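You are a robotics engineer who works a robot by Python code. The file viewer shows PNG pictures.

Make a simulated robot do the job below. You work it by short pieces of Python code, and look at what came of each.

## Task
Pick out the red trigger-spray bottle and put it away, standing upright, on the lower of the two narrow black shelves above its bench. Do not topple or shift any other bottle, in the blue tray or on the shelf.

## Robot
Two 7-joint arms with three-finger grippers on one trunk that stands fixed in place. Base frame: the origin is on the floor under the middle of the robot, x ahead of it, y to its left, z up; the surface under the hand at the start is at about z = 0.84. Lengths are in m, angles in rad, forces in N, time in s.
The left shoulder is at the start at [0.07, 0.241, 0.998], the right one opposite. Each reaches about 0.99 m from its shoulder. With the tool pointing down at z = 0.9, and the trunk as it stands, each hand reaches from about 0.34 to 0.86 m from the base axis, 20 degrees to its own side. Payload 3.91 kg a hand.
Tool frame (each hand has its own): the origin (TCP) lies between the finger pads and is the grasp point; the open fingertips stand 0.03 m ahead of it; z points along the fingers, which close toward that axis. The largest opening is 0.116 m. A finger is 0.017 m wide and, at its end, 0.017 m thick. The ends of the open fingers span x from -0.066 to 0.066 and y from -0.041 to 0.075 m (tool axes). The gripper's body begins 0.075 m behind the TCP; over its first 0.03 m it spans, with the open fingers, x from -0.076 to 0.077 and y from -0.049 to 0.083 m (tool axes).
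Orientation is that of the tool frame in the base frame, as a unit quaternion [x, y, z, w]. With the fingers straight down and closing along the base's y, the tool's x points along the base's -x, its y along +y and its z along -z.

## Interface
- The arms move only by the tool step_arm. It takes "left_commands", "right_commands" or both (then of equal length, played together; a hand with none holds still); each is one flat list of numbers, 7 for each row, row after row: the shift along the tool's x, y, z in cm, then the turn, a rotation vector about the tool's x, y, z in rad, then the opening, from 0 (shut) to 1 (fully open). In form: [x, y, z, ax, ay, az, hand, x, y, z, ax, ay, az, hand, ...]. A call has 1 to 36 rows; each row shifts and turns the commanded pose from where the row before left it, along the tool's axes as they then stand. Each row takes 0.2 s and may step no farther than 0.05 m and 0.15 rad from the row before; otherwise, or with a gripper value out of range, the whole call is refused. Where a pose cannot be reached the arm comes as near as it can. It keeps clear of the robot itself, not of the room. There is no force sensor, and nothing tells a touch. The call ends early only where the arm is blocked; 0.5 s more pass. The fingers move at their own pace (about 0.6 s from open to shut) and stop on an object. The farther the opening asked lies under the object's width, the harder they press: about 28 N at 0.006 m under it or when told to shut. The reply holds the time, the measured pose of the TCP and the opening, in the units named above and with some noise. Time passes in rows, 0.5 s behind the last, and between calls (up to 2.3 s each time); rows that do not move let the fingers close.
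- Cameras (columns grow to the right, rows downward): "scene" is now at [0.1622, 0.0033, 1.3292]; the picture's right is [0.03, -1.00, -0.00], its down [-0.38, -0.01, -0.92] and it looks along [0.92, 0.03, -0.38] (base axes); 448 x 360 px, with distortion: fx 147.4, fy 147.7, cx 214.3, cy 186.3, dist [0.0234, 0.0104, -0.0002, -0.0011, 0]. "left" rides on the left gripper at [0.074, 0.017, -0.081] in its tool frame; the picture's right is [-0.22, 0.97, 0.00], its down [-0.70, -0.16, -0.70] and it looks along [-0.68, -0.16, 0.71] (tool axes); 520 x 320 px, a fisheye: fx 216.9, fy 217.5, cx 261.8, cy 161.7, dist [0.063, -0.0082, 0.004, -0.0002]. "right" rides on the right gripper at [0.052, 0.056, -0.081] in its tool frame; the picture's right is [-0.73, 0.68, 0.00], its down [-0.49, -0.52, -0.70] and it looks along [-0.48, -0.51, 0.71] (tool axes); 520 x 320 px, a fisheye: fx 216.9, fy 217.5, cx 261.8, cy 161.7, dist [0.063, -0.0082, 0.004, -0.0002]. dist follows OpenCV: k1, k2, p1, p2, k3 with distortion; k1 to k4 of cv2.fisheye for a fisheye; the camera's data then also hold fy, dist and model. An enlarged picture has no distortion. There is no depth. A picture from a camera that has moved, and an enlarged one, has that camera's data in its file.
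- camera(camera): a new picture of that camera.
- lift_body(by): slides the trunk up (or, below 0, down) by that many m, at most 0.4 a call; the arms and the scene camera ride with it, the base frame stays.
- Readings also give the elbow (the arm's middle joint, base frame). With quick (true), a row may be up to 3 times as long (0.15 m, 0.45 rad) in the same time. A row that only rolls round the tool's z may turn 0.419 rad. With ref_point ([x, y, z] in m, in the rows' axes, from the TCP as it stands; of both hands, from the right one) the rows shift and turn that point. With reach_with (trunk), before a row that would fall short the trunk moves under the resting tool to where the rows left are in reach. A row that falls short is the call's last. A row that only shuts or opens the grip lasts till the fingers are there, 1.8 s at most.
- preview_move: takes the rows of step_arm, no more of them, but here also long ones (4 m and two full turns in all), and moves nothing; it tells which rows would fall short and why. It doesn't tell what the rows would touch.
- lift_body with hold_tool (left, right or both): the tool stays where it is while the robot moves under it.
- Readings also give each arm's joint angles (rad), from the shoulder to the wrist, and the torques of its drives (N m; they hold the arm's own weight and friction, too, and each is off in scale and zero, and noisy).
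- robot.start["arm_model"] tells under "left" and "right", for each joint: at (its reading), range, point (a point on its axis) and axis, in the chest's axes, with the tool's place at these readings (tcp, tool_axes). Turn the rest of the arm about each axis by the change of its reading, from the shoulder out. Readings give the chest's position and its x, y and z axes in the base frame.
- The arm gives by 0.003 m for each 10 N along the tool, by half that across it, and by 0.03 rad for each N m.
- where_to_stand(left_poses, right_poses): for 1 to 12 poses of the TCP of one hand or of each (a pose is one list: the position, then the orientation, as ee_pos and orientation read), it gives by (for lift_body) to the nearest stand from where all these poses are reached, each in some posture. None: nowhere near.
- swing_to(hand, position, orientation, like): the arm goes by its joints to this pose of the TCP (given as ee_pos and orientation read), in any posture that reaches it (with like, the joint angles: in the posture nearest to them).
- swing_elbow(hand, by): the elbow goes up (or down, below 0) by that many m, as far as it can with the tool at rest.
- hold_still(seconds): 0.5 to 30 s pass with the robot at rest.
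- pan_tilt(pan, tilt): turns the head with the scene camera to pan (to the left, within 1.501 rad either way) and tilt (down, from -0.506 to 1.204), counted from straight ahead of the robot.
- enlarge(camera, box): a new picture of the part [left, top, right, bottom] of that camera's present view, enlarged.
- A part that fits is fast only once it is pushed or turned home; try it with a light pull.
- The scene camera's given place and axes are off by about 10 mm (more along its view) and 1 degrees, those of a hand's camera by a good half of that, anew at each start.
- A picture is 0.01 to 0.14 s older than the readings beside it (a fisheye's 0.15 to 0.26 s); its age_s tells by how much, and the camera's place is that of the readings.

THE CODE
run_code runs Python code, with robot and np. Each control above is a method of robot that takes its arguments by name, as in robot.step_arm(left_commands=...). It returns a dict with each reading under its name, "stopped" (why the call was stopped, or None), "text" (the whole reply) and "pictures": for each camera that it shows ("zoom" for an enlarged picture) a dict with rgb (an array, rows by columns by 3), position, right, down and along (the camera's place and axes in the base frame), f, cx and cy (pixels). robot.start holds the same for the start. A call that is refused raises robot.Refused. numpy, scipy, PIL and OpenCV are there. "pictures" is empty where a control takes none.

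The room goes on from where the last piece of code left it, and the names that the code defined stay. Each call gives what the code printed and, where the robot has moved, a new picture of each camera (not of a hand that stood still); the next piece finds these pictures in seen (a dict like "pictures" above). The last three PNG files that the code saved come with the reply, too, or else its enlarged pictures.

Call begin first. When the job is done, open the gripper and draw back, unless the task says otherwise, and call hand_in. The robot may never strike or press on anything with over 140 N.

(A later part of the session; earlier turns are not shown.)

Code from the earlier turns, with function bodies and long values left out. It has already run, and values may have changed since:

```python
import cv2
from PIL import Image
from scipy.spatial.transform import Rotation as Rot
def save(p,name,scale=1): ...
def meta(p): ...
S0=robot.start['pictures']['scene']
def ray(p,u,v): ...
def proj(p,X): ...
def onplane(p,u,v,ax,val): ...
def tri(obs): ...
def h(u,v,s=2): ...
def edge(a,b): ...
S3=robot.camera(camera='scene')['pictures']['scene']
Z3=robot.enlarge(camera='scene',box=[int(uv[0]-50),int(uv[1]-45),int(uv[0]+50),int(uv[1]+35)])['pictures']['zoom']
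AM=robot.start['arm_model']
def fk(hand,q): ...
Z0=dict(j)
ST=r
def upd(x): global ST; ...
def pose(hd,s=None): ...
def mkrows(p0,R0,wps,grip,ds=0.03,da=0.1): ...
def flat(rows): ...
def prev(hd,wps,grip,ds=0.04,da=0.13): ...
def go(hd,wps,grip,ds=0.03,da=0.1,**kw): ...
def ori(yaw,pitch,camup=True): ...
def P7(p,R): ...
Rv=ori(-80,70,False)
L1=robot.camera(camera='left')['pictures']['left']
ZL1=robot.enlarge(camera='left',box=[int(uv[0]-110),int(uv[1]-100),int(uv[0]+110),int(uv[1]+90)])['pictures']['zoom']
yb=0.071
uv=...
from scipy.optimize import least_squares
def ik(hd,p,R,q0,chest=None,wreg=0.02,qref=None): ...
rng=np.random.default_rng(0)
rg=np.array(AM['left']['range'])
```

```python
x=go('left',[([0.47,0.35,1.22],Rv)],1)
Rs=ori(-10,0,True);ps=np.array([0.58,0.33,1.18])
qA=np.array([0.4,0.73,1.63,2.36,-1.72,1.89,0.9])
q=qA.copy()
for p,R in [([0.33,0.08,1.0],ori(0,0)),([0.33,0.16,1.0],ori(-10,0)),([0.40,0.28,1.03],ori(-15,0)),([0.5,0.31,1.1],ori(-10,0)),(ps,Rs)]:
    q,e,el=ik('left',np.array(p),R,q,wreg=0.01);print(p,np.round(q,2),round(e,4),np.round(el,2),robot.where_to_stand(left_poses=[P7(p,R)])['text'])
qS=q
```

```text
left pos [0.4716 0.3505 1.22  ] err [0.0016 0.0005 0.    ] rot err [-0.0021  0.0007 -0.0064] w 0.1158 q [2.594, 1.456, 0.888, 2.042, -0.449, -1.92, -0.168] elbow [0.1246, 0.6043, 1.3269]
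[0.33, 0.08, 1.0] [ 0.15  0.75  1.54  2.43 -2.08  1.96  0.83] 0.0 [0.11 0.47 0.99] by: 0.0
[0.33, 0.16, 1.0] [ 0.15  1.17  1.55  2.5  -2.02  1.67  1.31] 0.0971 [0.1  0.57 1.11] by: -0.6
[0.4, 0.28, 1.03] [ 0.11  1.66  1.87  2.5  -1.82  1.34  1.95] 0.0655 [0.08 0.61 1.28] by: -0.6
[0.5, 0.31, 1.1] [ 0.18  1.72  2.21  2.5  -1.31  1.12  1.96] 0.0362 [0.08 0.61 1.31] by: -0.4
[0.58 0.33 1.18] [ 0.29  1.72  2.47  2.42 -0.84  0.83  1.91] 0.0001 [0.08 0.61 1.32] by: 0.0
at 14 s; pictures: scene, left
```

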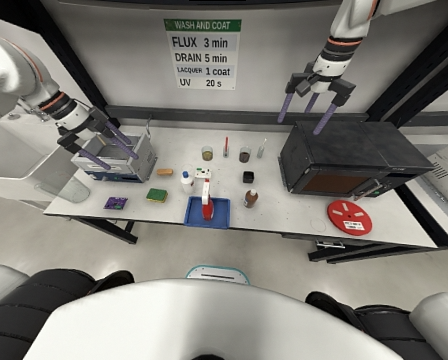

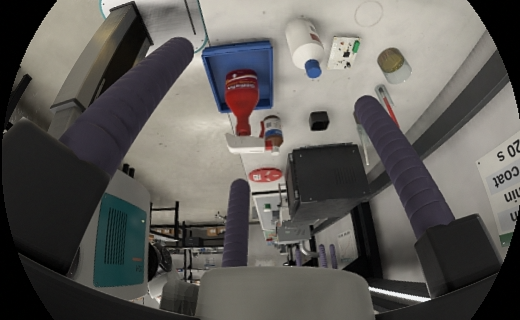

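```python
L2=seen['left']
x=upd(robot.lift_body(by=0.02));print(x['chest position'],x['trunk travel left (down, up)'])
print('cleaner',[onplane(S0,*uv,2,0.84) for uv in [(97,263),(133,229)]],onplane(S3,144,183,2,0.84),onplane(S3,157,158,2,0.84))
print('sponge',onplane(S0,111,279,2,0.865))
q=qA.copy()
Rs=ori(0,0,True);ps=np.array([0.60,0.28,1.20])
for p,R in [([0.435,0.075,1.0],ori(0,0)),([0.33,0.08,1.0],ori(0,0)),([0.32,0.18,0.98],ori(0,0)),([0.36,0.26,0.98],ori(0,0)),([0.48,0.28,1.04],ori(0,0)),(ps,Rs)]:
    q,e,el=ik('left',np.array(p),R,q,wreg=0.01);print(p,np.round(q,2),round(e,4),np.round(el,2),robot.where_to_stand(left_poses=[P7(p,R)])['text'])
qS=q
```

```text
[0.0051, 0.0018, 1.2948] [-0.835, 0.005]
cleaner [array([0.5701, 0.4619, 0.84  ]), array([0.7665, 0.4353, 0.84  ])] [0.5646 0.4565 0.84  ] [0.7605 0.4415 0.84  ]
sponge [0.4908 0.3479 0.865 ]
[0.435, 0.075, 1.0] [ 0.4   0.73  1.61  2.31 -1.75  1.88  0.95] 0.0 [0.19 0.47 1.02] by: 0.0
[0.33, 0.08, 1.0] [ 0.15  0.75  1.54  2.39 -2.08  1.96  0.86] 0.0 [0.11 0.47 1.01] by: 0.0
[0.32, 0.18, 0.98] [ 0.17  1.08  1.47  2.44 -2.11  1.95  1.15] 0.0 [0.1  0.55 1.09] by: 0.0
[0.36, 0.26, 0.98] [ 0.28  1.33  1.48  2.44 -1.95  1.81  1.46] 0.0001 [0.1  0.59 1.18] by: 0.0
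[0.48, 0.28, 1.04] [ 0.53  1.4   1.67  2.46 -1.45  1.5   1.56] 0.0001 [0.12 0.6  1.22] by: 0.0
[0.6  0.28 1.2 ] [ 0.91  1.39  1.94  2.45 -0.68  1.24  1.33] 0.0001 [0.16 0.6  1.24] by: 0.0
at 15 s; pictures: scene, right, left
```

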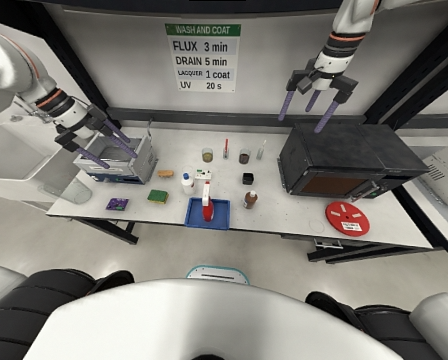

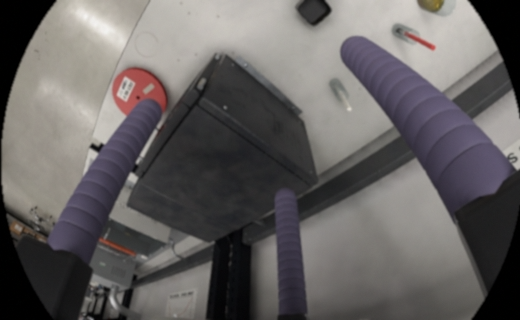

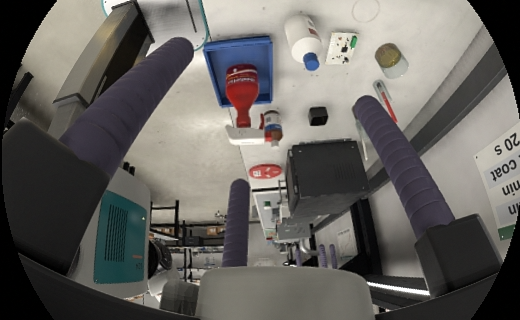

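```python
ps=np.array([0.60,0.29,1.22])
qS,e,el=ik('left',ps,Rs,qS,wreg=0.01)
q0=np.array(ST['left_joint angles']);c=np.array(ST['chest position'])
path=np.array([fk('left',q0+(qS-q0)*t)[0]+c for t in np.linspace(0,1,11)]);print(path)
if path[:,2].min()>1.13 and path[:,0].max()<0.72:
    x=upd(robot.swing_to(hand='left',position=ps.tolist(),orientation=P7(ps,Rs)[3:],like=qS.tolist()))
    print(x['text'])
```

```text
[[0.4683 0.3514 1.2448]
 [0.4793 0.2867 1.2408]
 [0.4933 0.232  1.246 ]
 [0.5107 0.19   1.2575]
 [0.5312 0.1631 1.2717]
 [0.5536 0.1522 1.2844]
 [0.5758 0.1572 1.2918]
 [0.5949 0.1767 1.2905]
 [0.6076 0.2079 1.2784]
 [0.6103 0.2472 1.2546]
 [0.6    0.29   1.22  ]]
time_s: 21.9
left_ee_pos: [0.5998, 0.2908, 1.2201]
left_orientation: [0.707, 0.0, 0.707, -0.001]
left_width: 0.1158
left_joint angles: [1.061, 1.442, 1.843, 2.466, -0.616, 1.213, 1.347]
left_joint torques: [14.99, 7.65, 9.18, 1.8, -0.8, -0.11, -0.61]
left_elbow: [0.1424, 0.6047, 1.2665]
right_ee_pos: [0.6143, -0.2394, 1.3019]
right_orientation: [0.0, 1.0, -0.001, -0.001]
right_width: 0.116
right_joint angles: [2.724, 0.321, 0.326, 1.555, 2.26, 1.532, 3.011]
right_joint torques: [19.09, -2.05, 5.92, -10.75, 0.19, 0.09, 0.07]
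right_elbow: [0.2428, -0.3491, 1.6091]
trunk travel left (down, up): [-0.835, 0.005]
chest position: [0.0046, 0.0003, 1.2964]
chest axes: [[1.0, 0.0, -0.0033], [0.0, 1.0, -0.0008], [0.0033, 0.0008, 1.0]]
head pan, tilt: [0.099, 1.002]
at 22 s; pictures: scene, left
```

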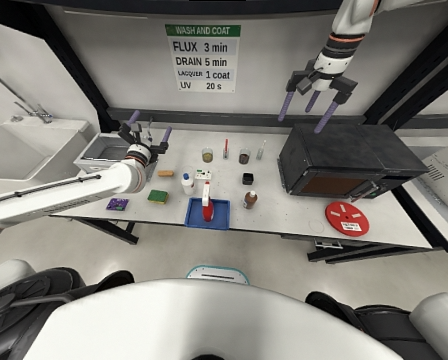

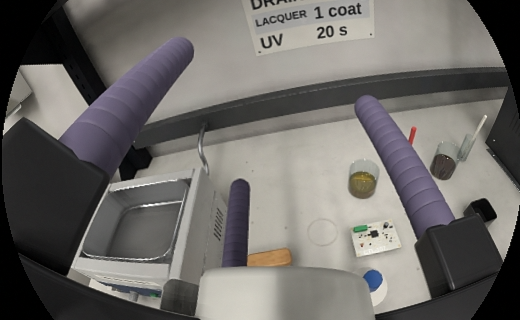

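```python
R0=ori(0,0,True)
prev('left',[([0.49,0.28,1.04],R0),([0.36,0.26,0.98],R0),([0.32,0.18,0.98],R0),([0.32,0.08,1.0],R0),([0.435,0.08,1.0],R0)],1)
x=prev('left',[([0.66,0.28,1.40],R0),([0.68,0.28,1.67],R0),([0.88,0.28,1.67],R0)],1)
if 'every row' in x['text']:
    go('left',[([0.66,0.28,1.40],R0),([0.68,0.28,1.56],R0)],1)
    upd(robot.pan_tilt(pan=0.3,tilt=0.1))
    LA=robot.camera(camera='left')['pictures']['left'];save(LA,'la.png',2)
    go('left',[([0.70,0.28,1.69],R0)],1)
    upd(robot.hold_still(seconds=0.5))
    LB=robot.camera(camera='left')['pictures']['left'];save(LB,'lb.png',2)
```

```text
19 every row is in reach
18 every row is in reach
left pos [0.6806 0.2789 1.5613] err [ 0.0006 -0.0011  0.0013] rot err [0.0042 0.0042 0.0042] w 0.1158 q [1.695, 1.051, 2.14, 2.005, 0.269, 1.386, 0.546] elbow [0.2713, 0.5479, 1.3433]
left pos [0.7014 0.281  1.691 ] err [0.0014 0.001  0.001 ] rot err [-0.0057  0.0042  0.    ] w 0.1158 q [1.943, 0.843, 2.131, 1.648, 0.396, 1.438, 0.312] elbow [0.3117, 0.4986, 1.4111]
at 28 s; pictures: scene, left, la.png, lb.png
```

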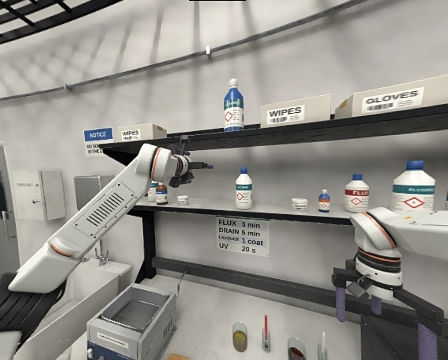

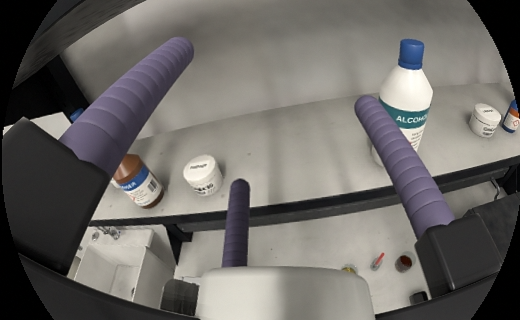

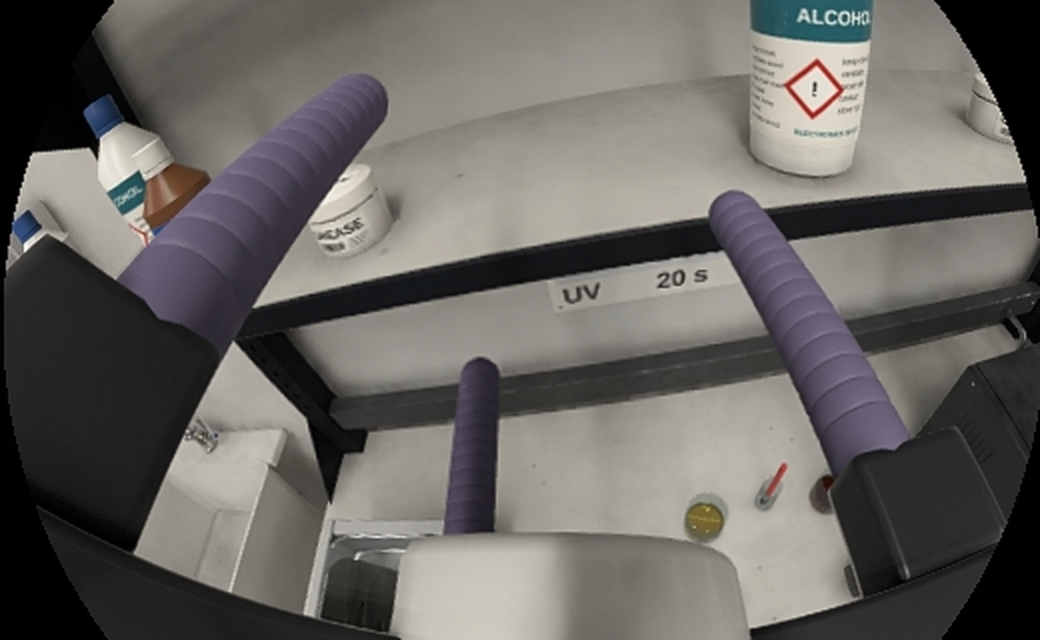

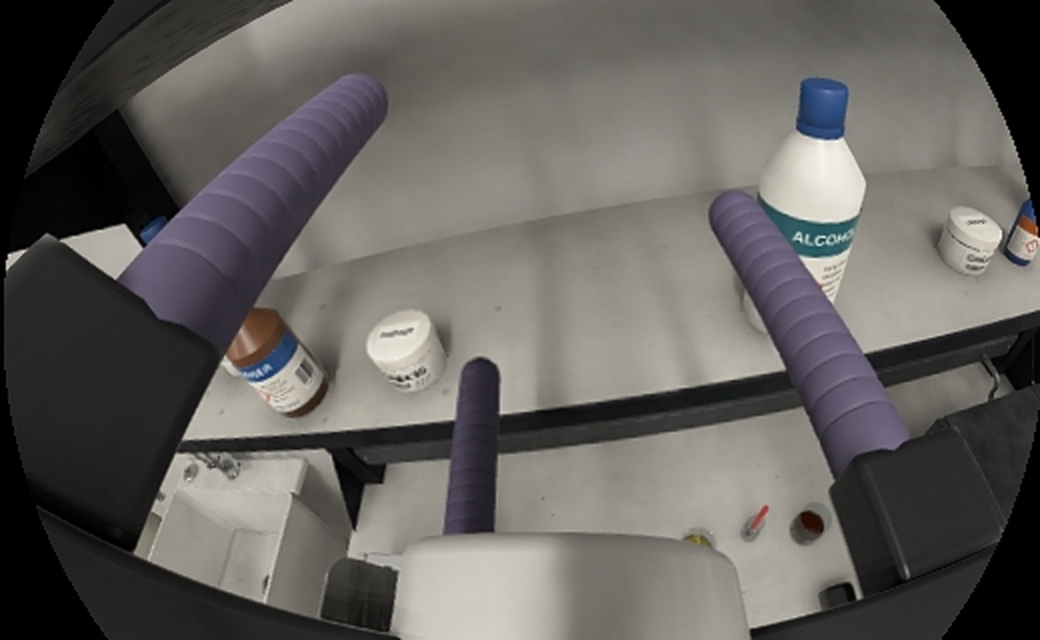

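```python
SB=seen['scene']
print('edge',edge((LA,*h(600,233)),(LB,*h(600,401))))
print('spot',tri([(LA,*h(460,176)),(LB,*h(497,308))]),tri([(LA,*h(383,251)),(LB,*h(442,393))]))
print('jar',onplane(LB,*h(415,375),2,1.488))
p,R=pose('left')
for a in [90,210,330]:
    X=p+R@np.array([0.0665*np.cos(np.radians(a)),0.0665*np.sin(np.radians(a)),0.0215])
    print(a,(proj(LB,X)+.5)*2-.5)
print(R.T@(LB['position']-p),R.T@LB['along'])
```

```text
edge (array([0.8051, 0.2503, 1.4968]), array([0.8051, 0.2665, 1.4968]))
spot (array([0.9276, 0.3493, 1.4963]), [0.0012, 0.0012]) (array([0.8334, 0.3925, 1.4974]), [0.0014, 0.0014])
jar [0.8651 0.4284 1.488 ]
90 [[744.7425 226.0897]]
210 [[474.2921 393.5819]]
330 [[335.2303 106.5888]]
[ 0.0738  0.0172 -0.0811] [-0.6827 -0.1564  0.7137]
at 28 s; pictures: none, as the robot has not moved
```

```python
upd(robot.pan_tilt(pan=0.1,tilt=1.1))
go('left',[([0.66,0.28,1.40],R0),([0.61,0.28,1.2],R0),([0.49,0.28,1.04],R0)],1)
go('left',[([0.36,0.26,0.98],R0),([0.32,0.18,0.985],R0)],1,ds=0.02)
upd(robot.hold_still(seconds=0.5))
LC=robot.camera(camera='left')['pictures']['left'];save(LC,'lc.png',2)
print(ST['chest position'])
```

```text
left pos [0.4914 0.2795 1.0396] err [ 0.0014 -0.0005 -0.0004] rot err [-0.0057 -0.0057 -0.0028] w 0.1158 q [0.602, 1.389, 1.613, 2.431, -1.443, 1.496, 1.578] elbow [0.129, 0.6006, 1.218]
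left pos [0.3214 0.1807 0.9829] err [ 0.0014  0.0007 -0.0021] rot err [0.0028 0.0014 0.    ] w 0.1158 q [0.206, 1.091, 1.435, 2.449, -2.121, 1.969, 1.145] elbow [0.1053, 0.555, 1.099]
[0.0026, 0.0014, 1.2977]
at 40 s; pictures: scene, left, lc.png
```

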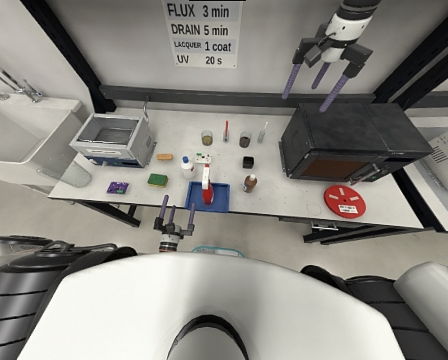

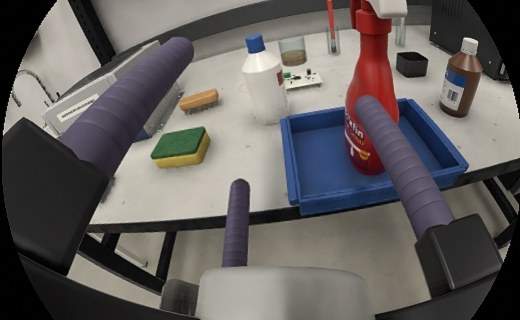

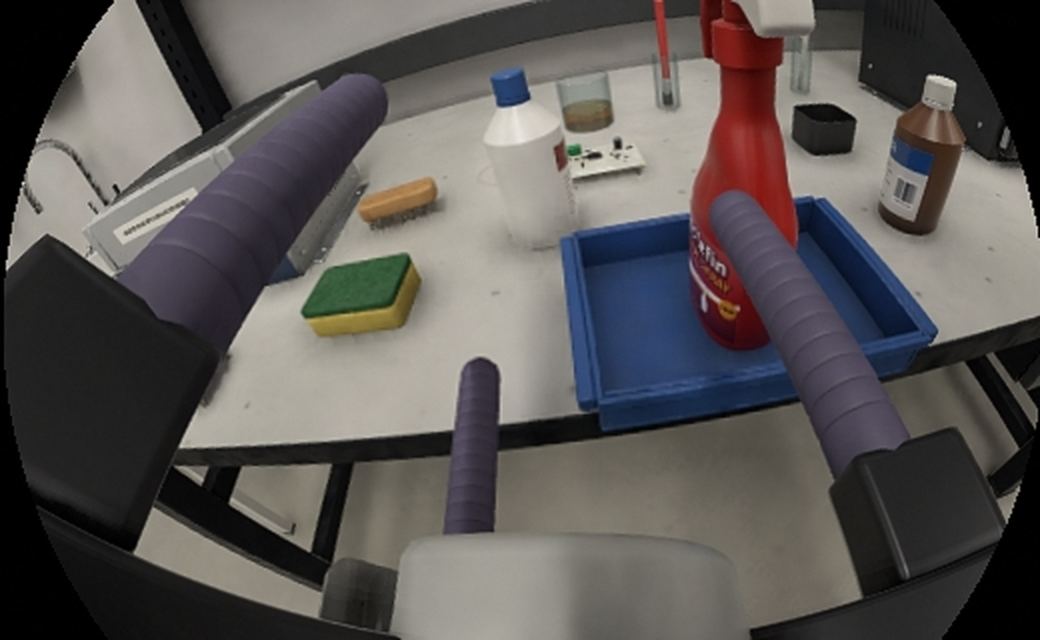

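```python
print('collar',tri([(LC,*h(747,42)),(ZL1,*h(602,642))]))
print('neck',tri([(LC,*h(747,105)),(ZL1,*h(596,580))]))
print('head rear',onplane(LC,*h(787,35),1,0.068))
print('base rear',onplane(LC,*h(742,350),2,0.843))
print('tray',tri([(LC,*h(565,238)),(ZL1,*h(752,214))]),tri([(LC,*h(584,400)),(ZL1,*h(374,248))]),tri([(LC,*h(937,330)),(ZL1,*h(455,507))]))
```

```text
collar (array([0.4355, 0.0746, 1.0118]), [0.0034, 0.0034])
neck (array([0.4358, 0.0744, 0.982 ]), [0.0031, 0.0031])
head rear [0.4094 0.068  1.0224]
base rear [0.4075 0.0746 0.843 ]
tray (array([0.5076, 0.175 , 0.8783]), [0.001, 0.001]) (array([0.3623, 0.1761, 0.8806]), [0.0016, 0.0016]) (array([ 0.3607, -0.0232,  0.8793]), [0.0051, 0.0051])
at 40 s; pictures: none, as the robot has not moved
```

```python
go('left',[([0.325,0.085,1.01],R0)],1,ds=0.02)
upd(robot.hold_still(seconds=0.5))
LD=robot.camera(camera='left')['pictures']['left'];save(LD,'ld.png',2)
uv=proj(LD,[0.435,0.074,0.97])[0];print(uv)
ZD=robot.enlarge(camera='left',box=[int(uv[0]-100),0,int(uv[0]+100),200])['pictures']['zoom'];save(ZD,'zd.png',2)
```

```text
left pos [0.3243 0.0845 1.0108] err [-0.0007 -0.0005  0.0008] rot err [-0.0028  0.0028  0.0028] w 0.1158 q [0.152, 0.766, 1.517, 2.428, -2.115, 1.986, 0.836] elbow [0.1117, 0.4753, 1.01]
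[282.0581 109.6406]
at 42 s; pictures: scene, left, ld.png, zd.png
```

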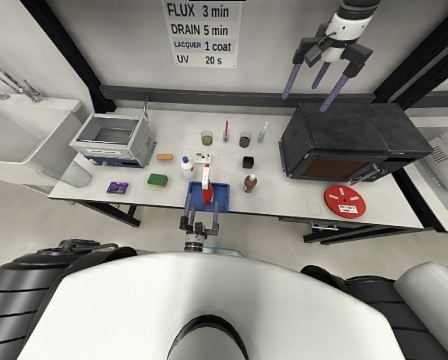

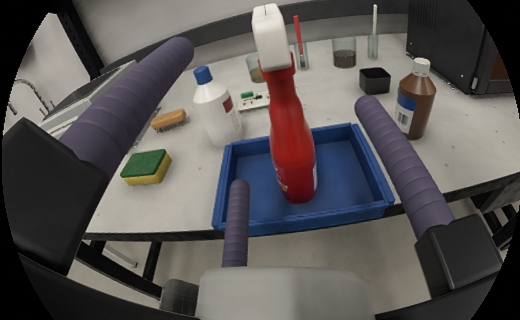

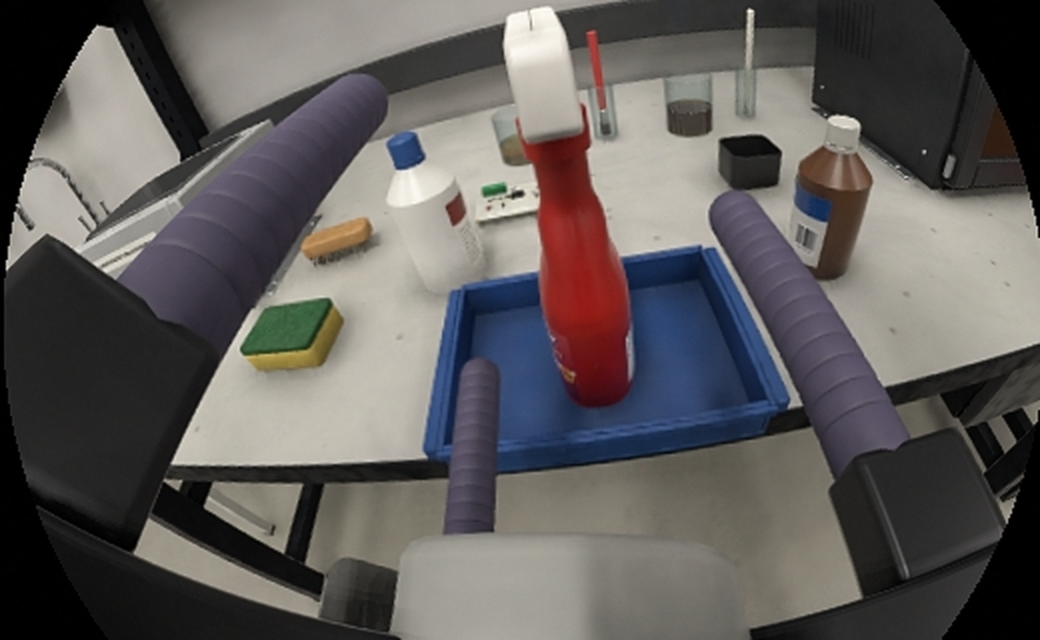

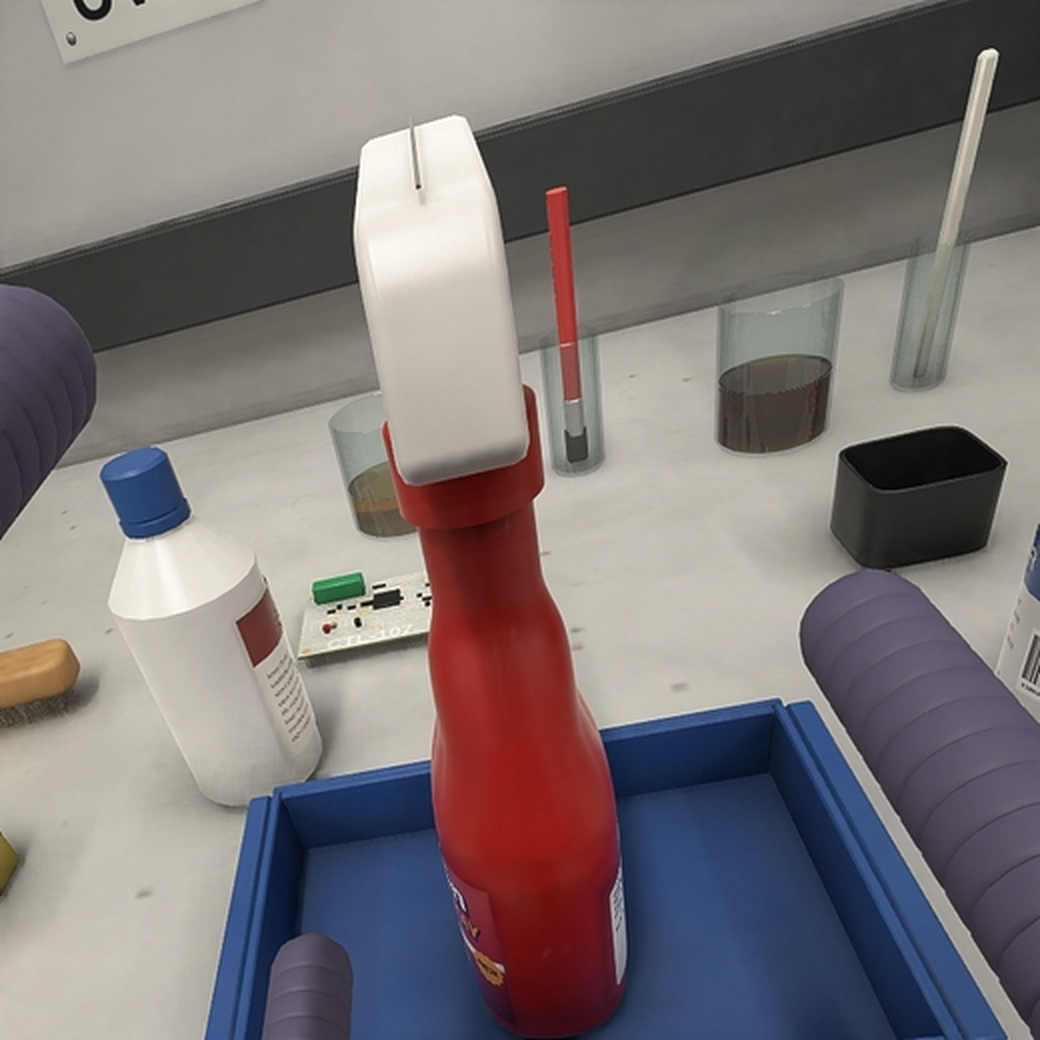

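```python
for n,a,b in [('collar top',(384,428),(535,392)),('collar bot',(402,508),(545,485)),('neck',(422,560),(538,545)),('neck bot',(428,600),(546,585)),('t1',(429,660),(568,640)),('t2',(438,725),(582,700)),('t3',(432,790),(610,770)),('b1',(440,860),(620,850)),('b2',(470,970),(631,950))]:
    A=onplane(ZD,*h(*a),0,0.435);B=onplane(ZD,*h(*b),0,0.435);print(n,'z',(A[2]+B[2]).round(3)/2,'yc',((A[1]+B[1])/2).round(4),'w',(A[1]-B[1]).round(4))
print('head rear',onplane(ZD,*h(398,470),0,0.40),onplane(ZD,*h(528,450),0,0.40))
print('seam',onplane(ZD,*h(418,188),2,1.064),onplane(ZD,*h(412,120),2,1.064))
print('collar',tri([(LC,*h(747,42)),(ZL1,*h(602,642)),(ZD,*h(466,455))]))
save(L1,'l1.png',2);save(L2,'l2.png',2)
```

```text
collar top z 1.026 yc 0.0702 w 0.031
collar bot z 1.008 yc 0.0702 w 0.031
neck z 0.9955 yc 0.0707 w 0.0262
neck bot z 0.9855 yc 0.0707 w 0.0276
t1 z 0.9695 yc 0.0703 w 0.0342
t2 z 0.9505 yc 0.0701 w 0.0378
t3 z 0.9275 yc 0.0701 w 0.0494
b1 z 0.898 yc 0.071 w 0.0537
b2 z 0.8465 yc 0.0703 w 0.0549
head rear [0.4    0.0818 1.0297] [0.4    0.0595 1.0281]
seam [0.4251 0.0707 1.064 ] [0.5437 0.0706 1.064 ]
collar (array([0.437 , 0.0723, 1.0128]), [0.0018, 0.0054, 0.0039])
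at 42 s; pictures: l1.png, l2.png
```

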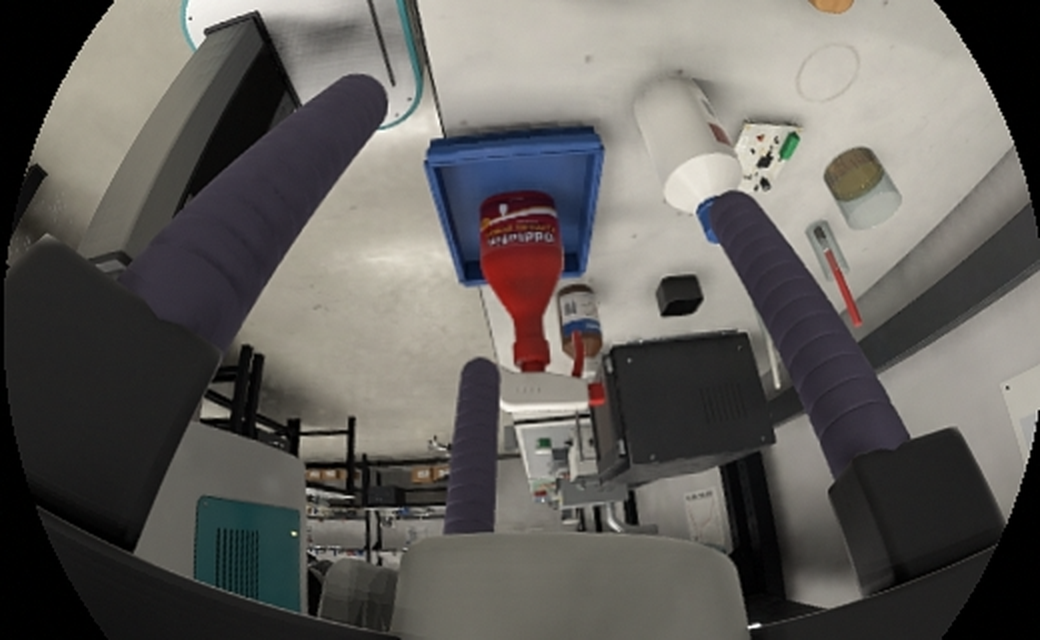

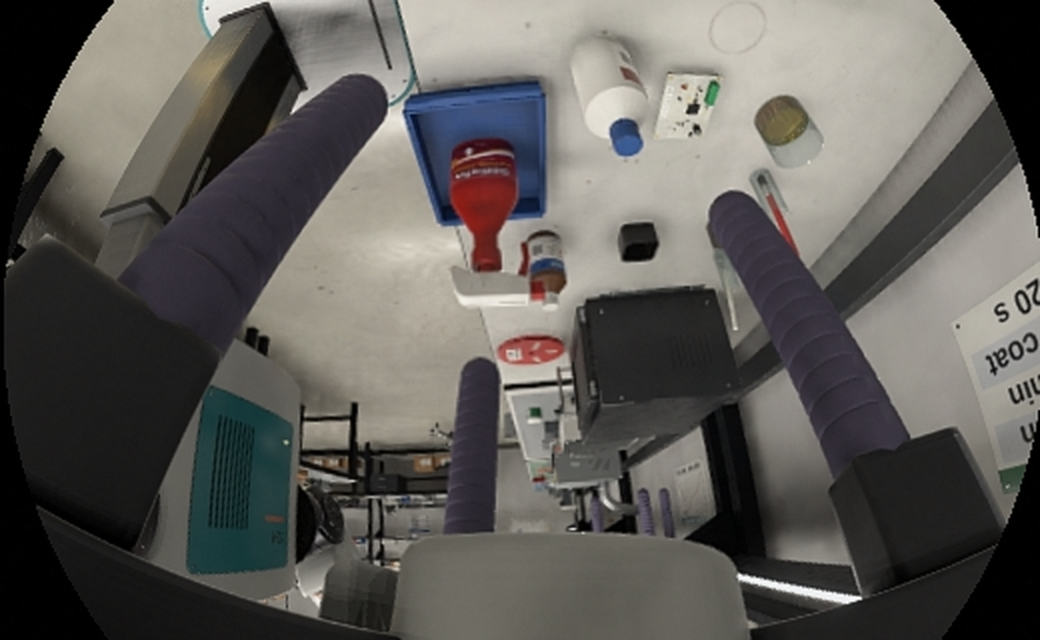

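```python
L0=robot.start['pictures']['left']
V={'L0':L0,'L1':L1,'L2':L2,'LC':LC,'LD':LD,'LA':LA,'LB':LB}
F={'fl':{'L1':(601,141),'L2':(544,93),'LC':(561,238),'LD':(451,291)},
'nl':{'L1':(426,160),'L2':(404,109),'LC':(581,403),'LD':(426,448)},
'fr':{'L1':(586,272),'L2':(546,213),'LC':(826,199),'LD':(714,248)},
'nr':{'L1':(458,281),'L2':(437,222),'LC':(937,331),'LD':(789,402)},
'bluecap':{'L2':(628,143),'LC':(507,76),'LD':(402,140),'L0':(458.5,34.5)},
'browncap':{'L2':(551,303),'LC':(940,80),'LD':(843,123)},
'spot2':{'L1':(588,59),'LC':(495,293),'LD':(399,337)},
'green':{'L1':(790,146),'L2':(712,94),'LD':(494,189),'L0':(478,140)},
'brush':{'L1':(857,324),'LD':(592,32),'L0':(380,316),'LA':(783,465),'LB':(766,508)},
'ring':{'L1':(827,72),'L2':(738,27),'L0':(544,132)},
'collar':{'L1':(532,352),'LC':(747,42),'LD':(553,126)},
's1':{'LA':(460,176),'LB':(497,308)},'s2':{'LA':(383,251),'LB':(442,393)}}
def corr(p,d):
    M=np.stack([p['right'],p['down'],p['along']],1).astype(float);q=dict(p)
    M2=M@Rot.from_rotvec(d[3:6]).as_matrix()
    q['position']=np.array(p['position'])+M@d[:3];q['right'],q['down'],q['along']=M2.T
    return q
names=list(F)
X0=np.array([tri([(V[k],*h(*uv)) for k,uv in F[n].items()])[0] for n in names])
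def res(z):
    d=z[:6];X=z[6:].reshape(-1,3);W={k:corr(v,d) for k,v in V.items()};o=[]
    for n,Xi in zip(names,X):
        for k,uv in F[n].items(): o+=list((proj(W[k],Xi)[0]-np.array(h(*uv)))/1.2)
    return np.r_[o,d[:3]/0.005,d[3:]/0.01]
z0=np.r_[np.zeros(6),X0.ravel()]
s=least_squares(res,z0,loss='soft_l1');DC=s.x[:6]
print('rms',np.sqrt(np.mean(res(z0)**2)),np.sqrt(np.mean(s.fun**2)),'d',DC,'sd',np.sqrt(np.diag(np.linalg.inv(s.jac.T@s.jac)))[:6])
for n,Xi in zip(names,s.x[6:].reshape(-1,3)): print(n,Xi)
p,R=pose('left');LDc=corr(LD,DC)
for zt in [0.0215,0.03]:
  for a in [90,210,330]:
    X=p+R@np.array([0.0665*np.cos(np.radians(a)),0.0665*np.sin(np.radians(a)),zt])
    print(zt,a,(proj(LDc,X)+.5)*2-.5)
ZDc=corr(ZD,DC)
xb=s.x[6:].reshape(-1,3)[names.index('collar')][0]
for n,a,b in [('collar top',(384,428),(535,392)),('collar bot',(402,508),(545,485)),('neck',(422,560),(538,545)),('neck bot',(428,600),(546,585)),('t1',(429,660),(568,640)),('t2',(438,725),(582,700)),('t3',(432,790),(610,770)),('b1',(440,860),(620,850))]:
    A=onplane(ZDc,*h(*a),0,xb);B=onplane(ZDc,*h(*b),0,xb);print(n,'z',(A[2]+B[2]).round(3)/2,'yc',((A[1]+B[1])/2).round(4),'w',(A[1]-B[1]).round(4))
ZL1c=corr(ZL1,DC)
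for n,uv in [('base near side',(575,312)),('body top back',(499,465)),('body top front',(667,460)),('neck back',(565,580)),('collar bot',(566,632)),('collar top',(566,662)),('head bot',(600,686)),('head top',(620,760)),('head rear',(535,672)),('trigger tip',(690,602)),('nozzle',(753,735))]:
    print(n,onplane(ZL1c,*h(*uv),1,0.071+(0.024 if n=='base near side' else 0.011 if n.startswith('head') else 0)))
```

```text
rms 1.589877537106302 0.6311850601292497 d [-0.0009  0.0037 -0.0076 -0.0085  0.0019 -0.0033] sd [0.0022 0.0019 0.002  0.0045 0.0042 0.0039]
fl [0.5073 0.1779 0.8752]
nl [0.3589 0.1761 0.8779]
fr [ 0.5136 -0.0409  0.8692]
nr [ 0.3577 -0.0346  0.8772]
bluecap [0.5742 0.1942 0.9859]
browncap [ 0.5116 -0.1382  0.9688]
spot2 [0.4965 0.2383 0.8423]
green [0.7135 0.1582 0.8566]
brush [ 0.8505 -0.0003  0.9929]
ring [0.7305 0.238  0.8361]
collar [0.4344 0.0712 1.0162]
s1 [0.9167 0.3493 1.4968]
s2 [0.8222 0.3916 1.499 ]
0.0215 90 [[739.6481 218.8329]]
0.0215 210 [[481.2685 379.2439]]
0.0215 330 [[356.4337 103.1294]]
0.03 90 [[729.9574 205.0236]]
0.03 210 [[482.5809 363.4736]]
0.03 330 [[366.2775  94.0675]]
collar top z 1.0245 yc 0.0709 w 0.0323
collar bot z 1.006 yc 0.0708 w 0.0323
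neck z 0.9925 yc 0.0713 w 0.0273
neck bot z 0.9825 yc 0.0712 w 0.0288
t1 z 0.966 yc 0.0707 w 0.0357
t2 z 0.946 yc 0.0704 w 0.0395
t3 z 0.9215 yc 0.0704 w 0.0517
b1 z 0.8905 yc 0.0712 w 0.0562
base near side [0.4365 0.095  0.8499]
body top back [0.3937 0.071  0.9189]
body top front [0.474  0.071  0.9242]
neck back [0.421  0.071  0.9832]
collar bot [0.4196 0.071  1.0084]
collar top [0.4186 0.071  1.0223]
head bot [0.4321 0.082  1.0382]
head top [0.4372 0.082  1.0696]
head rear [0.4058 0.082  1.0297]
trigger tip [0.4751 0.071  0.9992]
nozzle [0.4929 0.071  1.0612]
at 42 s; pictures: none, as the robot has not moved
```

```python
print('head rear',onplane(corr(L2,DC),*h(451,268),1,0.082),onplane(corr(L1,DC),*h(497,372),1,0.082))
Rg=Rot.from_rotvec([np.radians(2.0),0,0]).as_matrix()@R0
go('left',[([0.36,0.083,0.992],Rg),([0.405,0.083,0.992],Rg)],1,ds=0.012)
upd(robot.hold_still(seconds=0.5))
LE=corr(robot.camera(camera='left')['pictures']['left'],DC)
def overlay(p,pts,name,s=2):
    im=cv2.resize(p['rgb'],None,fx=s,fy=s,interpolation=cv2.INTER_CUBIC)
    for uv in proj(p,pts): cv2.circle(im,(int(round((uv[0]+.5)*s-.5)),int(round((uv[1]+.5)*s-.5))),2,(0,255,0),-1)
    Image.fromarray(im).save(name)
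ring=lambda c,r_,ry=None:[[c[0]+r_*np.cos(t),c[1]+(ry or r_)*np.sin(t),c[2]] for t in np.linspace(0,2*np.pi,24,endpoint=False)]
overlay(LE,ring([0.434,0.071,1.007],0.016)+ring([0.434,0.071,0.846],0.04,0.027),'le.png')
uv=proj(seen['scene'],[0.42,0.07,1.0])[0]
z=robot.enlarge(camera='scene',box=[int(uv[0]-40),int(uv[1]-32),int(uv[0]+40),int(uv[1]+32)])['pictures']['zoom'];save(z,'zs.png',2)
```

```text
head rear [0.3986 0.082  1.0291] [0.4034 0.082  1.0352]
left pos [0.404  0.0834 0.9917] err [-0.001   0.0004 -0.0003] rot err [ 0.0047 -0.0029  0.0028] w 0.1158 q [0.34, 0.757, 1.566, 2.327, -1.859, 1.922, 0.913] elbow [0.1671, 0.4742, 1.0236]
at 44 s; pictures: scene, left, le.png, zs.png
```

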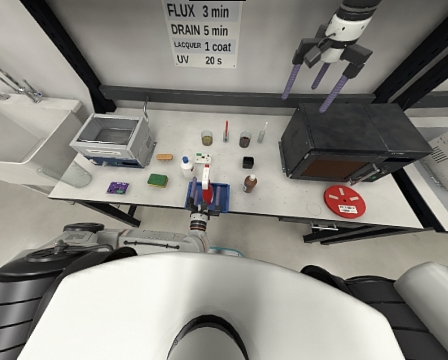

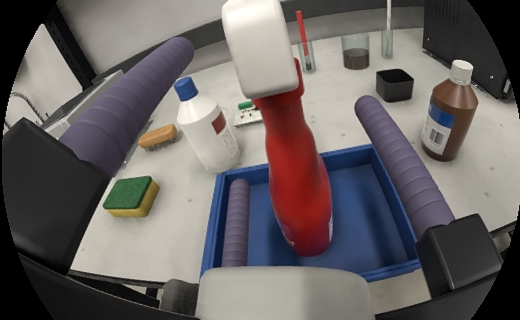

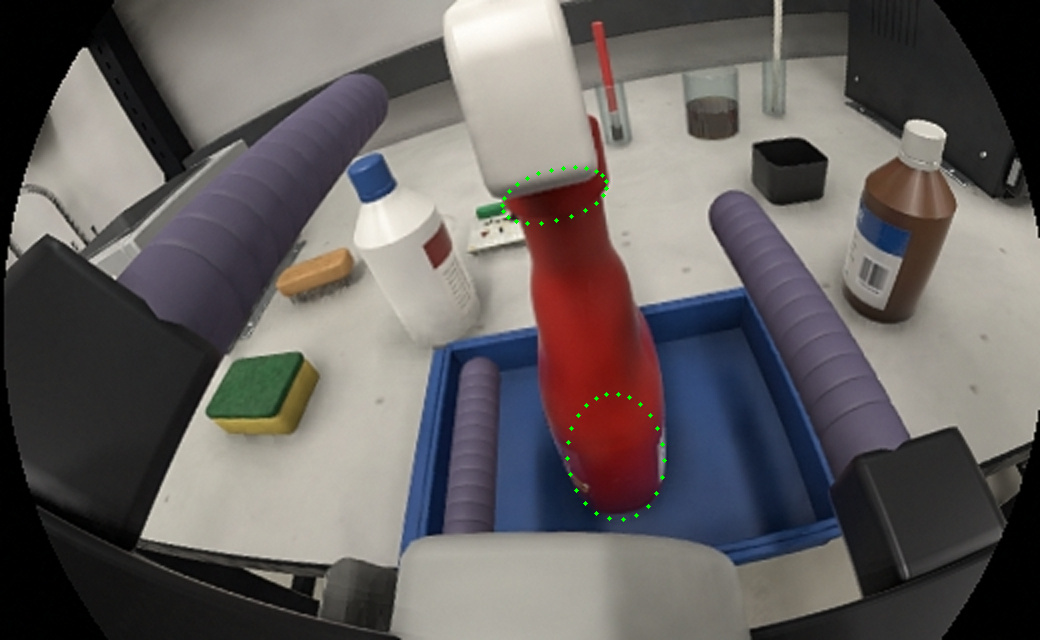

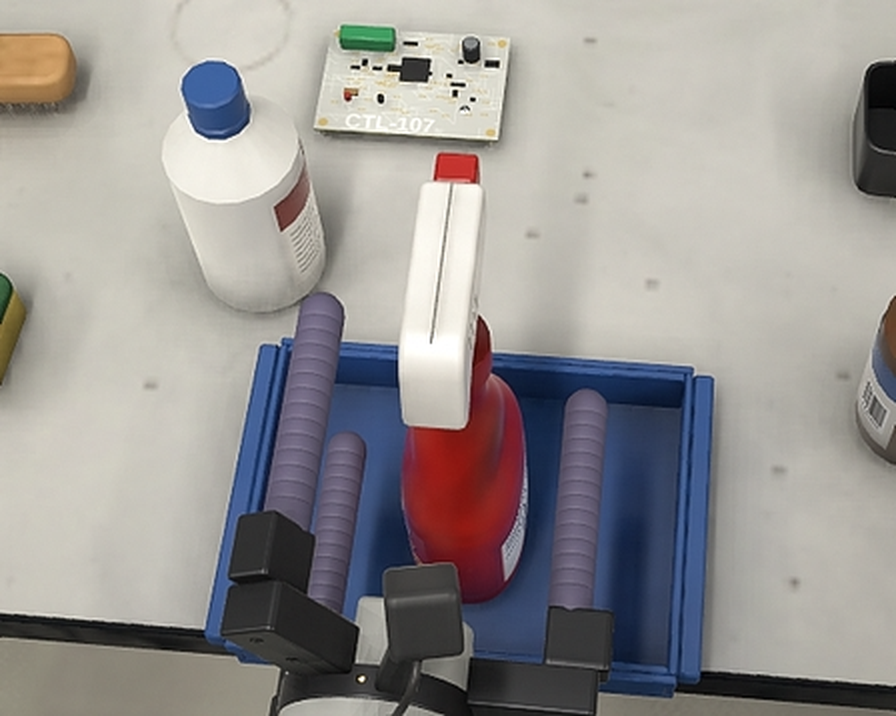

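```python
go('left',[([0.434,0.081,0.991],Rg)],1,ds=0.01)
def grip(vals):
    x=upd(robot.step_arm(left_commands=flat([[0,0,0,0,0,0,v] for v in vals])))
    print('w',x['left_width'],x['left_ee_pos'],x['left_orientation'],x['stopped']);return x
grip([0.85,0.7,0.6,0.52,0.52])
def snap(nm):
    L=corr(robot.camera(camera='left')['pictures']['left'],DC)
    S=robot.camera(camera='scene')['pictures']['scene']
    return L,S
LF,SF=snap('f')
overlay(LF,ring([0.434,0.071,1.007],0.016)+ring([0.434,0.071,0.846],0.04,0.027),'lf.png')
uv=proj(SF,[0.42,0.07,1.0])[0]
z=robot.enlarge(camera='scene',box=[int(uv[0]-40),int(uv[1]-32),int(uv[0]+40),int(uv[1]+32)])['pictures']['zoom'];save(z,'zs.png',2)
```

```text
left pos [0.4359 0.0811 0.9908] err [ 0.0019  0.0001 -0.0002] rot err [-0.0038 -0.0028 -0.0029] w 0.1158 q [0.405, 0.756, 1.585, 2.297, -1.759, 1.874, 0.963] elbow [0.1847, 0.4737, 1.0266]
w 0.0609 [0.4329, 0.0797, 0.9903] [0.708, -0.012, 0.706, -0.009] None
at 47 s; pictures: scene, left, lf.png, zs.png
```

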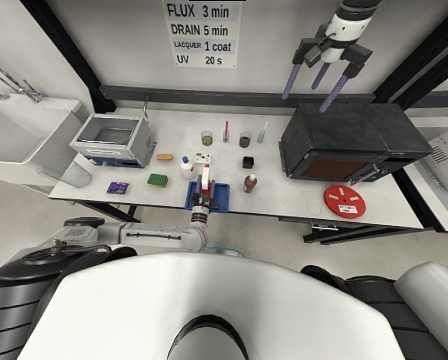

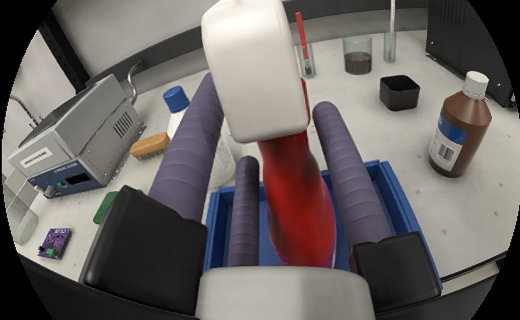

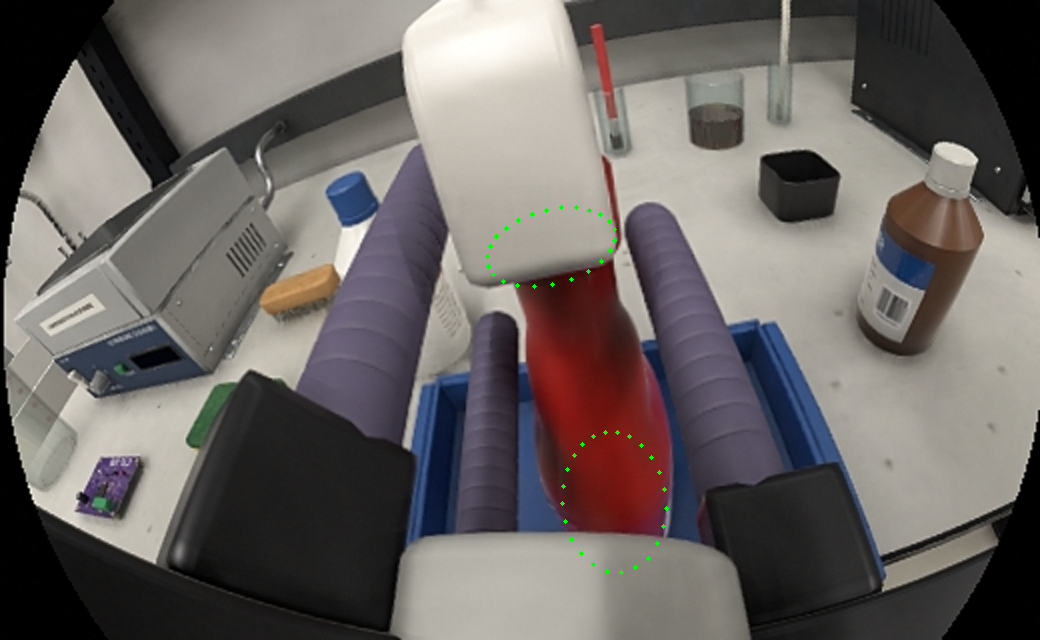

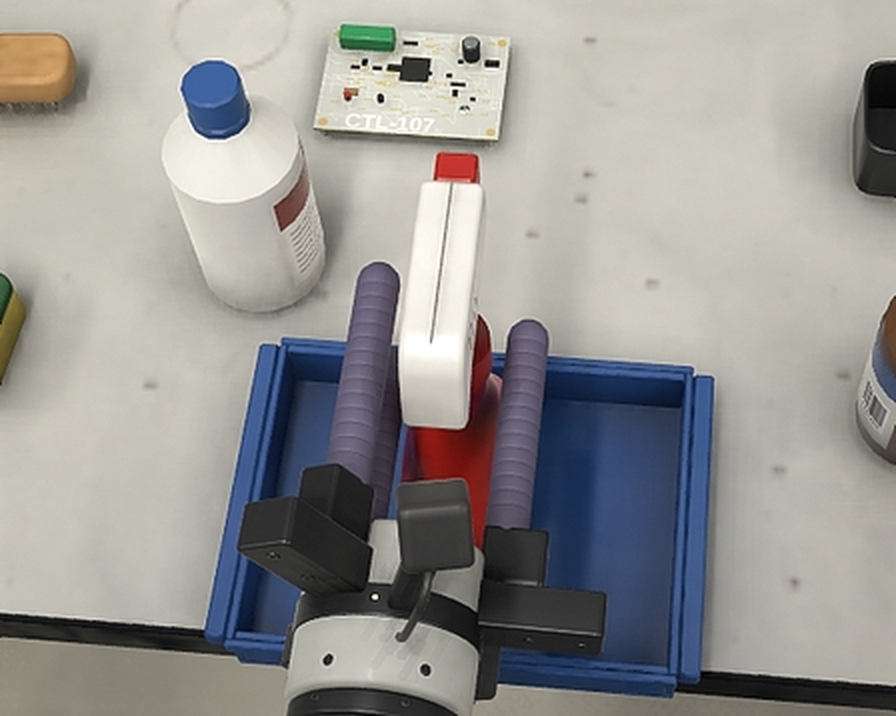

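```python
T_empty=ST['left_joint torques']
grip([0.48,0.45,0.42,0.39,0.36,0.33,0.3,0.2,0.0,0.0])
print(T_empty,ST['left_joint torques'])
LG,SG=snap('g');PG=pose('left')
overlay(LG,ring([0.434,0.071,1.007],0.016)+ring([0.434,0.071,0.846],0.04,0.027),'lg.png')
z=robot.enlarge(camera='scene',box=[int(uv[0]-40),int(uv[1]-32),int(uv[0]+40),int(uv[1]+32)])['pictures']['zoom'];save(z,'zs.png',2)
```

```text
w 0.0463 [0.4331, 0.0798, 0.9906] [0.706, -0.012, 0.708, -0.01] None
[11.32, 4.38, 3.81, 8.98, -1.06, -0.5, -0.6] [11.41, 3.82, 4.05, 9.32, -1.19, -0.67, -0.57]
at 50 s; pictures: scene, left, lg.png, zs.png
```

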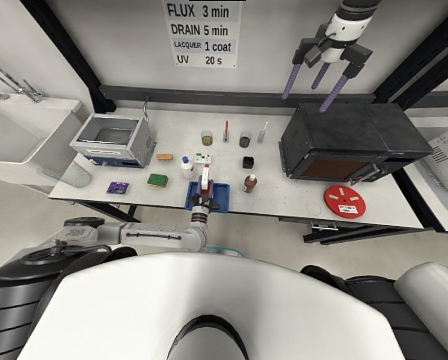

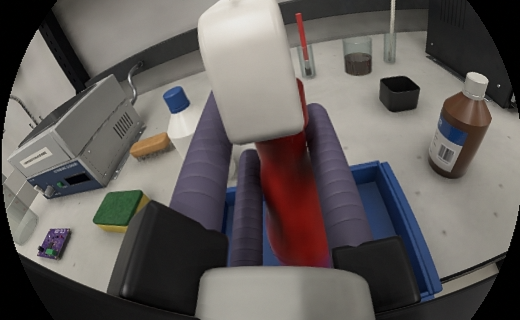

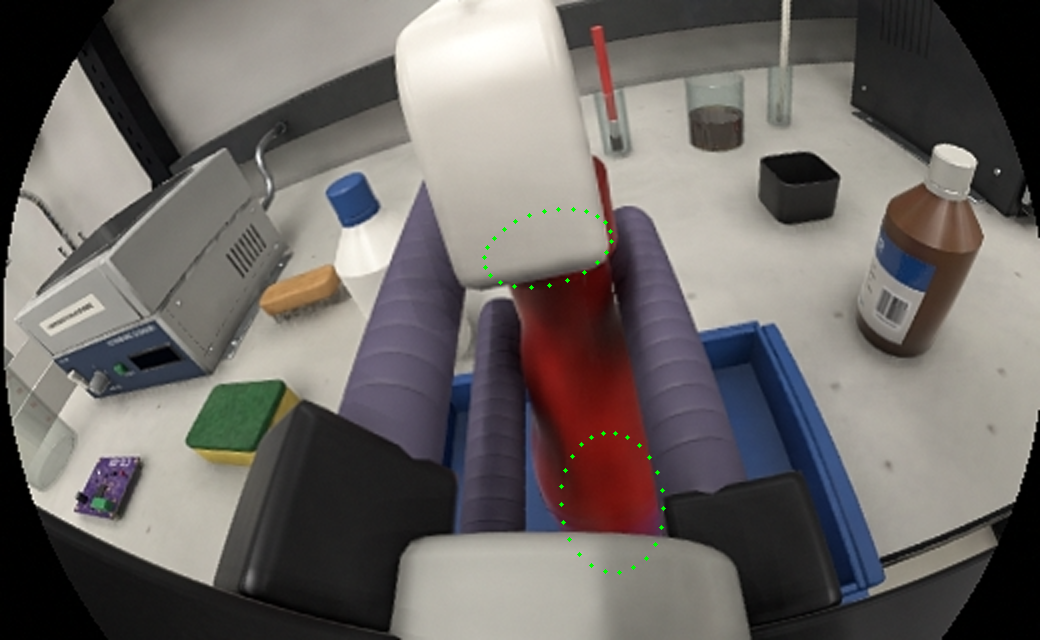

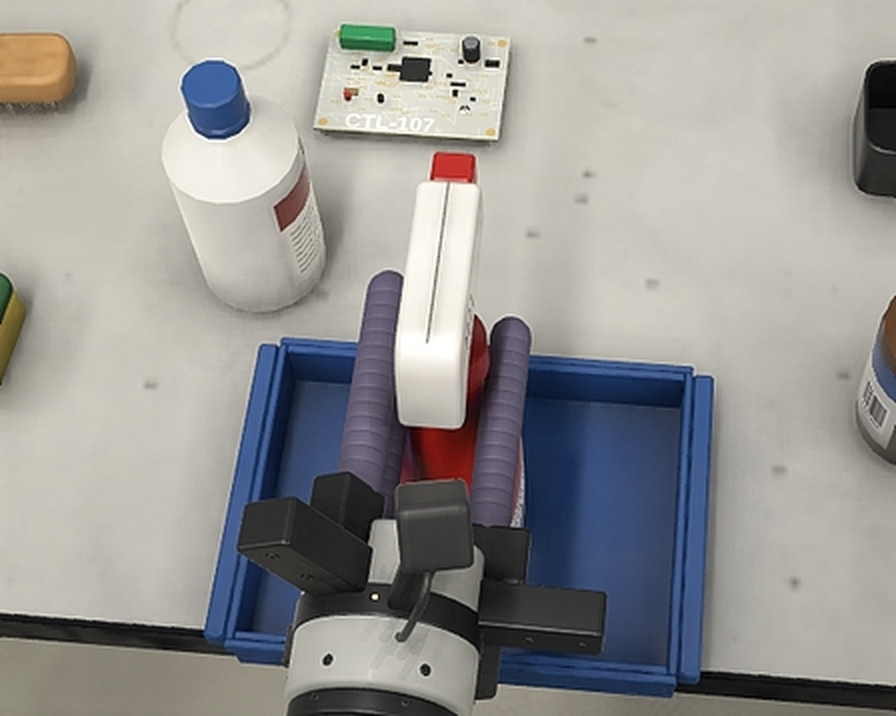

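```python
path1=[([0.50,0.07,1.12],Rg),([0.58,0.07,1.22],Rg),([0.65,0.2,1.40],Rg),([0.68,0.275,1.60],Rg),([0.69,0.28,1.67],Rg)]
x=prev('left',[([0.434,0.08,1.06],Rg)]+path1+[([0.88,0.28,1.67],Rg),([0.88,0.28,1.64],Rg)],0)
go('left',[([0.4335,0.080,1.01],Rg)],0,ds=0.005)
go('left',[([0.434,0.080,1.06],Rg)],0,ds=0.01)
print(ST['left_joint torques'])
LH,SH=snap('h');save(LH,'lh.png',2)
z=robot.enlarge(camera='scene',box=[int(uv[0]-40),int(uv[1]-40),int(uv[0]+40),int(uv[1]+24)])['pictures']['zoom'];save(z,'zs.png',2)
```

```text
29 every row is in reach
left pos [0.4348 0.0813 1.0101] err [0.0013 0.0013 0.0001] rot err [-0.0024  0.0029 -0.0042] w 0.0463 q [0.415, 0.757, 1.599, 2.347, -1.742, 1.89, 0.908] elbow [0.1883, 0.4725, 1.0299]
left pos [0.4334 0.0807 1.0604] err [-0.0006  0.0007  0.0004] rot err [ 0.0033 -0.0029  0.0042] w 0.0463 q [0.414, 0.749, 1.662, 2.456, -1.717, 1.918, 0.764] elbow [0.1879, 0.4692, 1.0307]
[13.8, 3.27, 5.7, 10.76, -2.21, -1.46, -0.52]
at 53 s; pictures: scene, left, lh.png, zs.png
```

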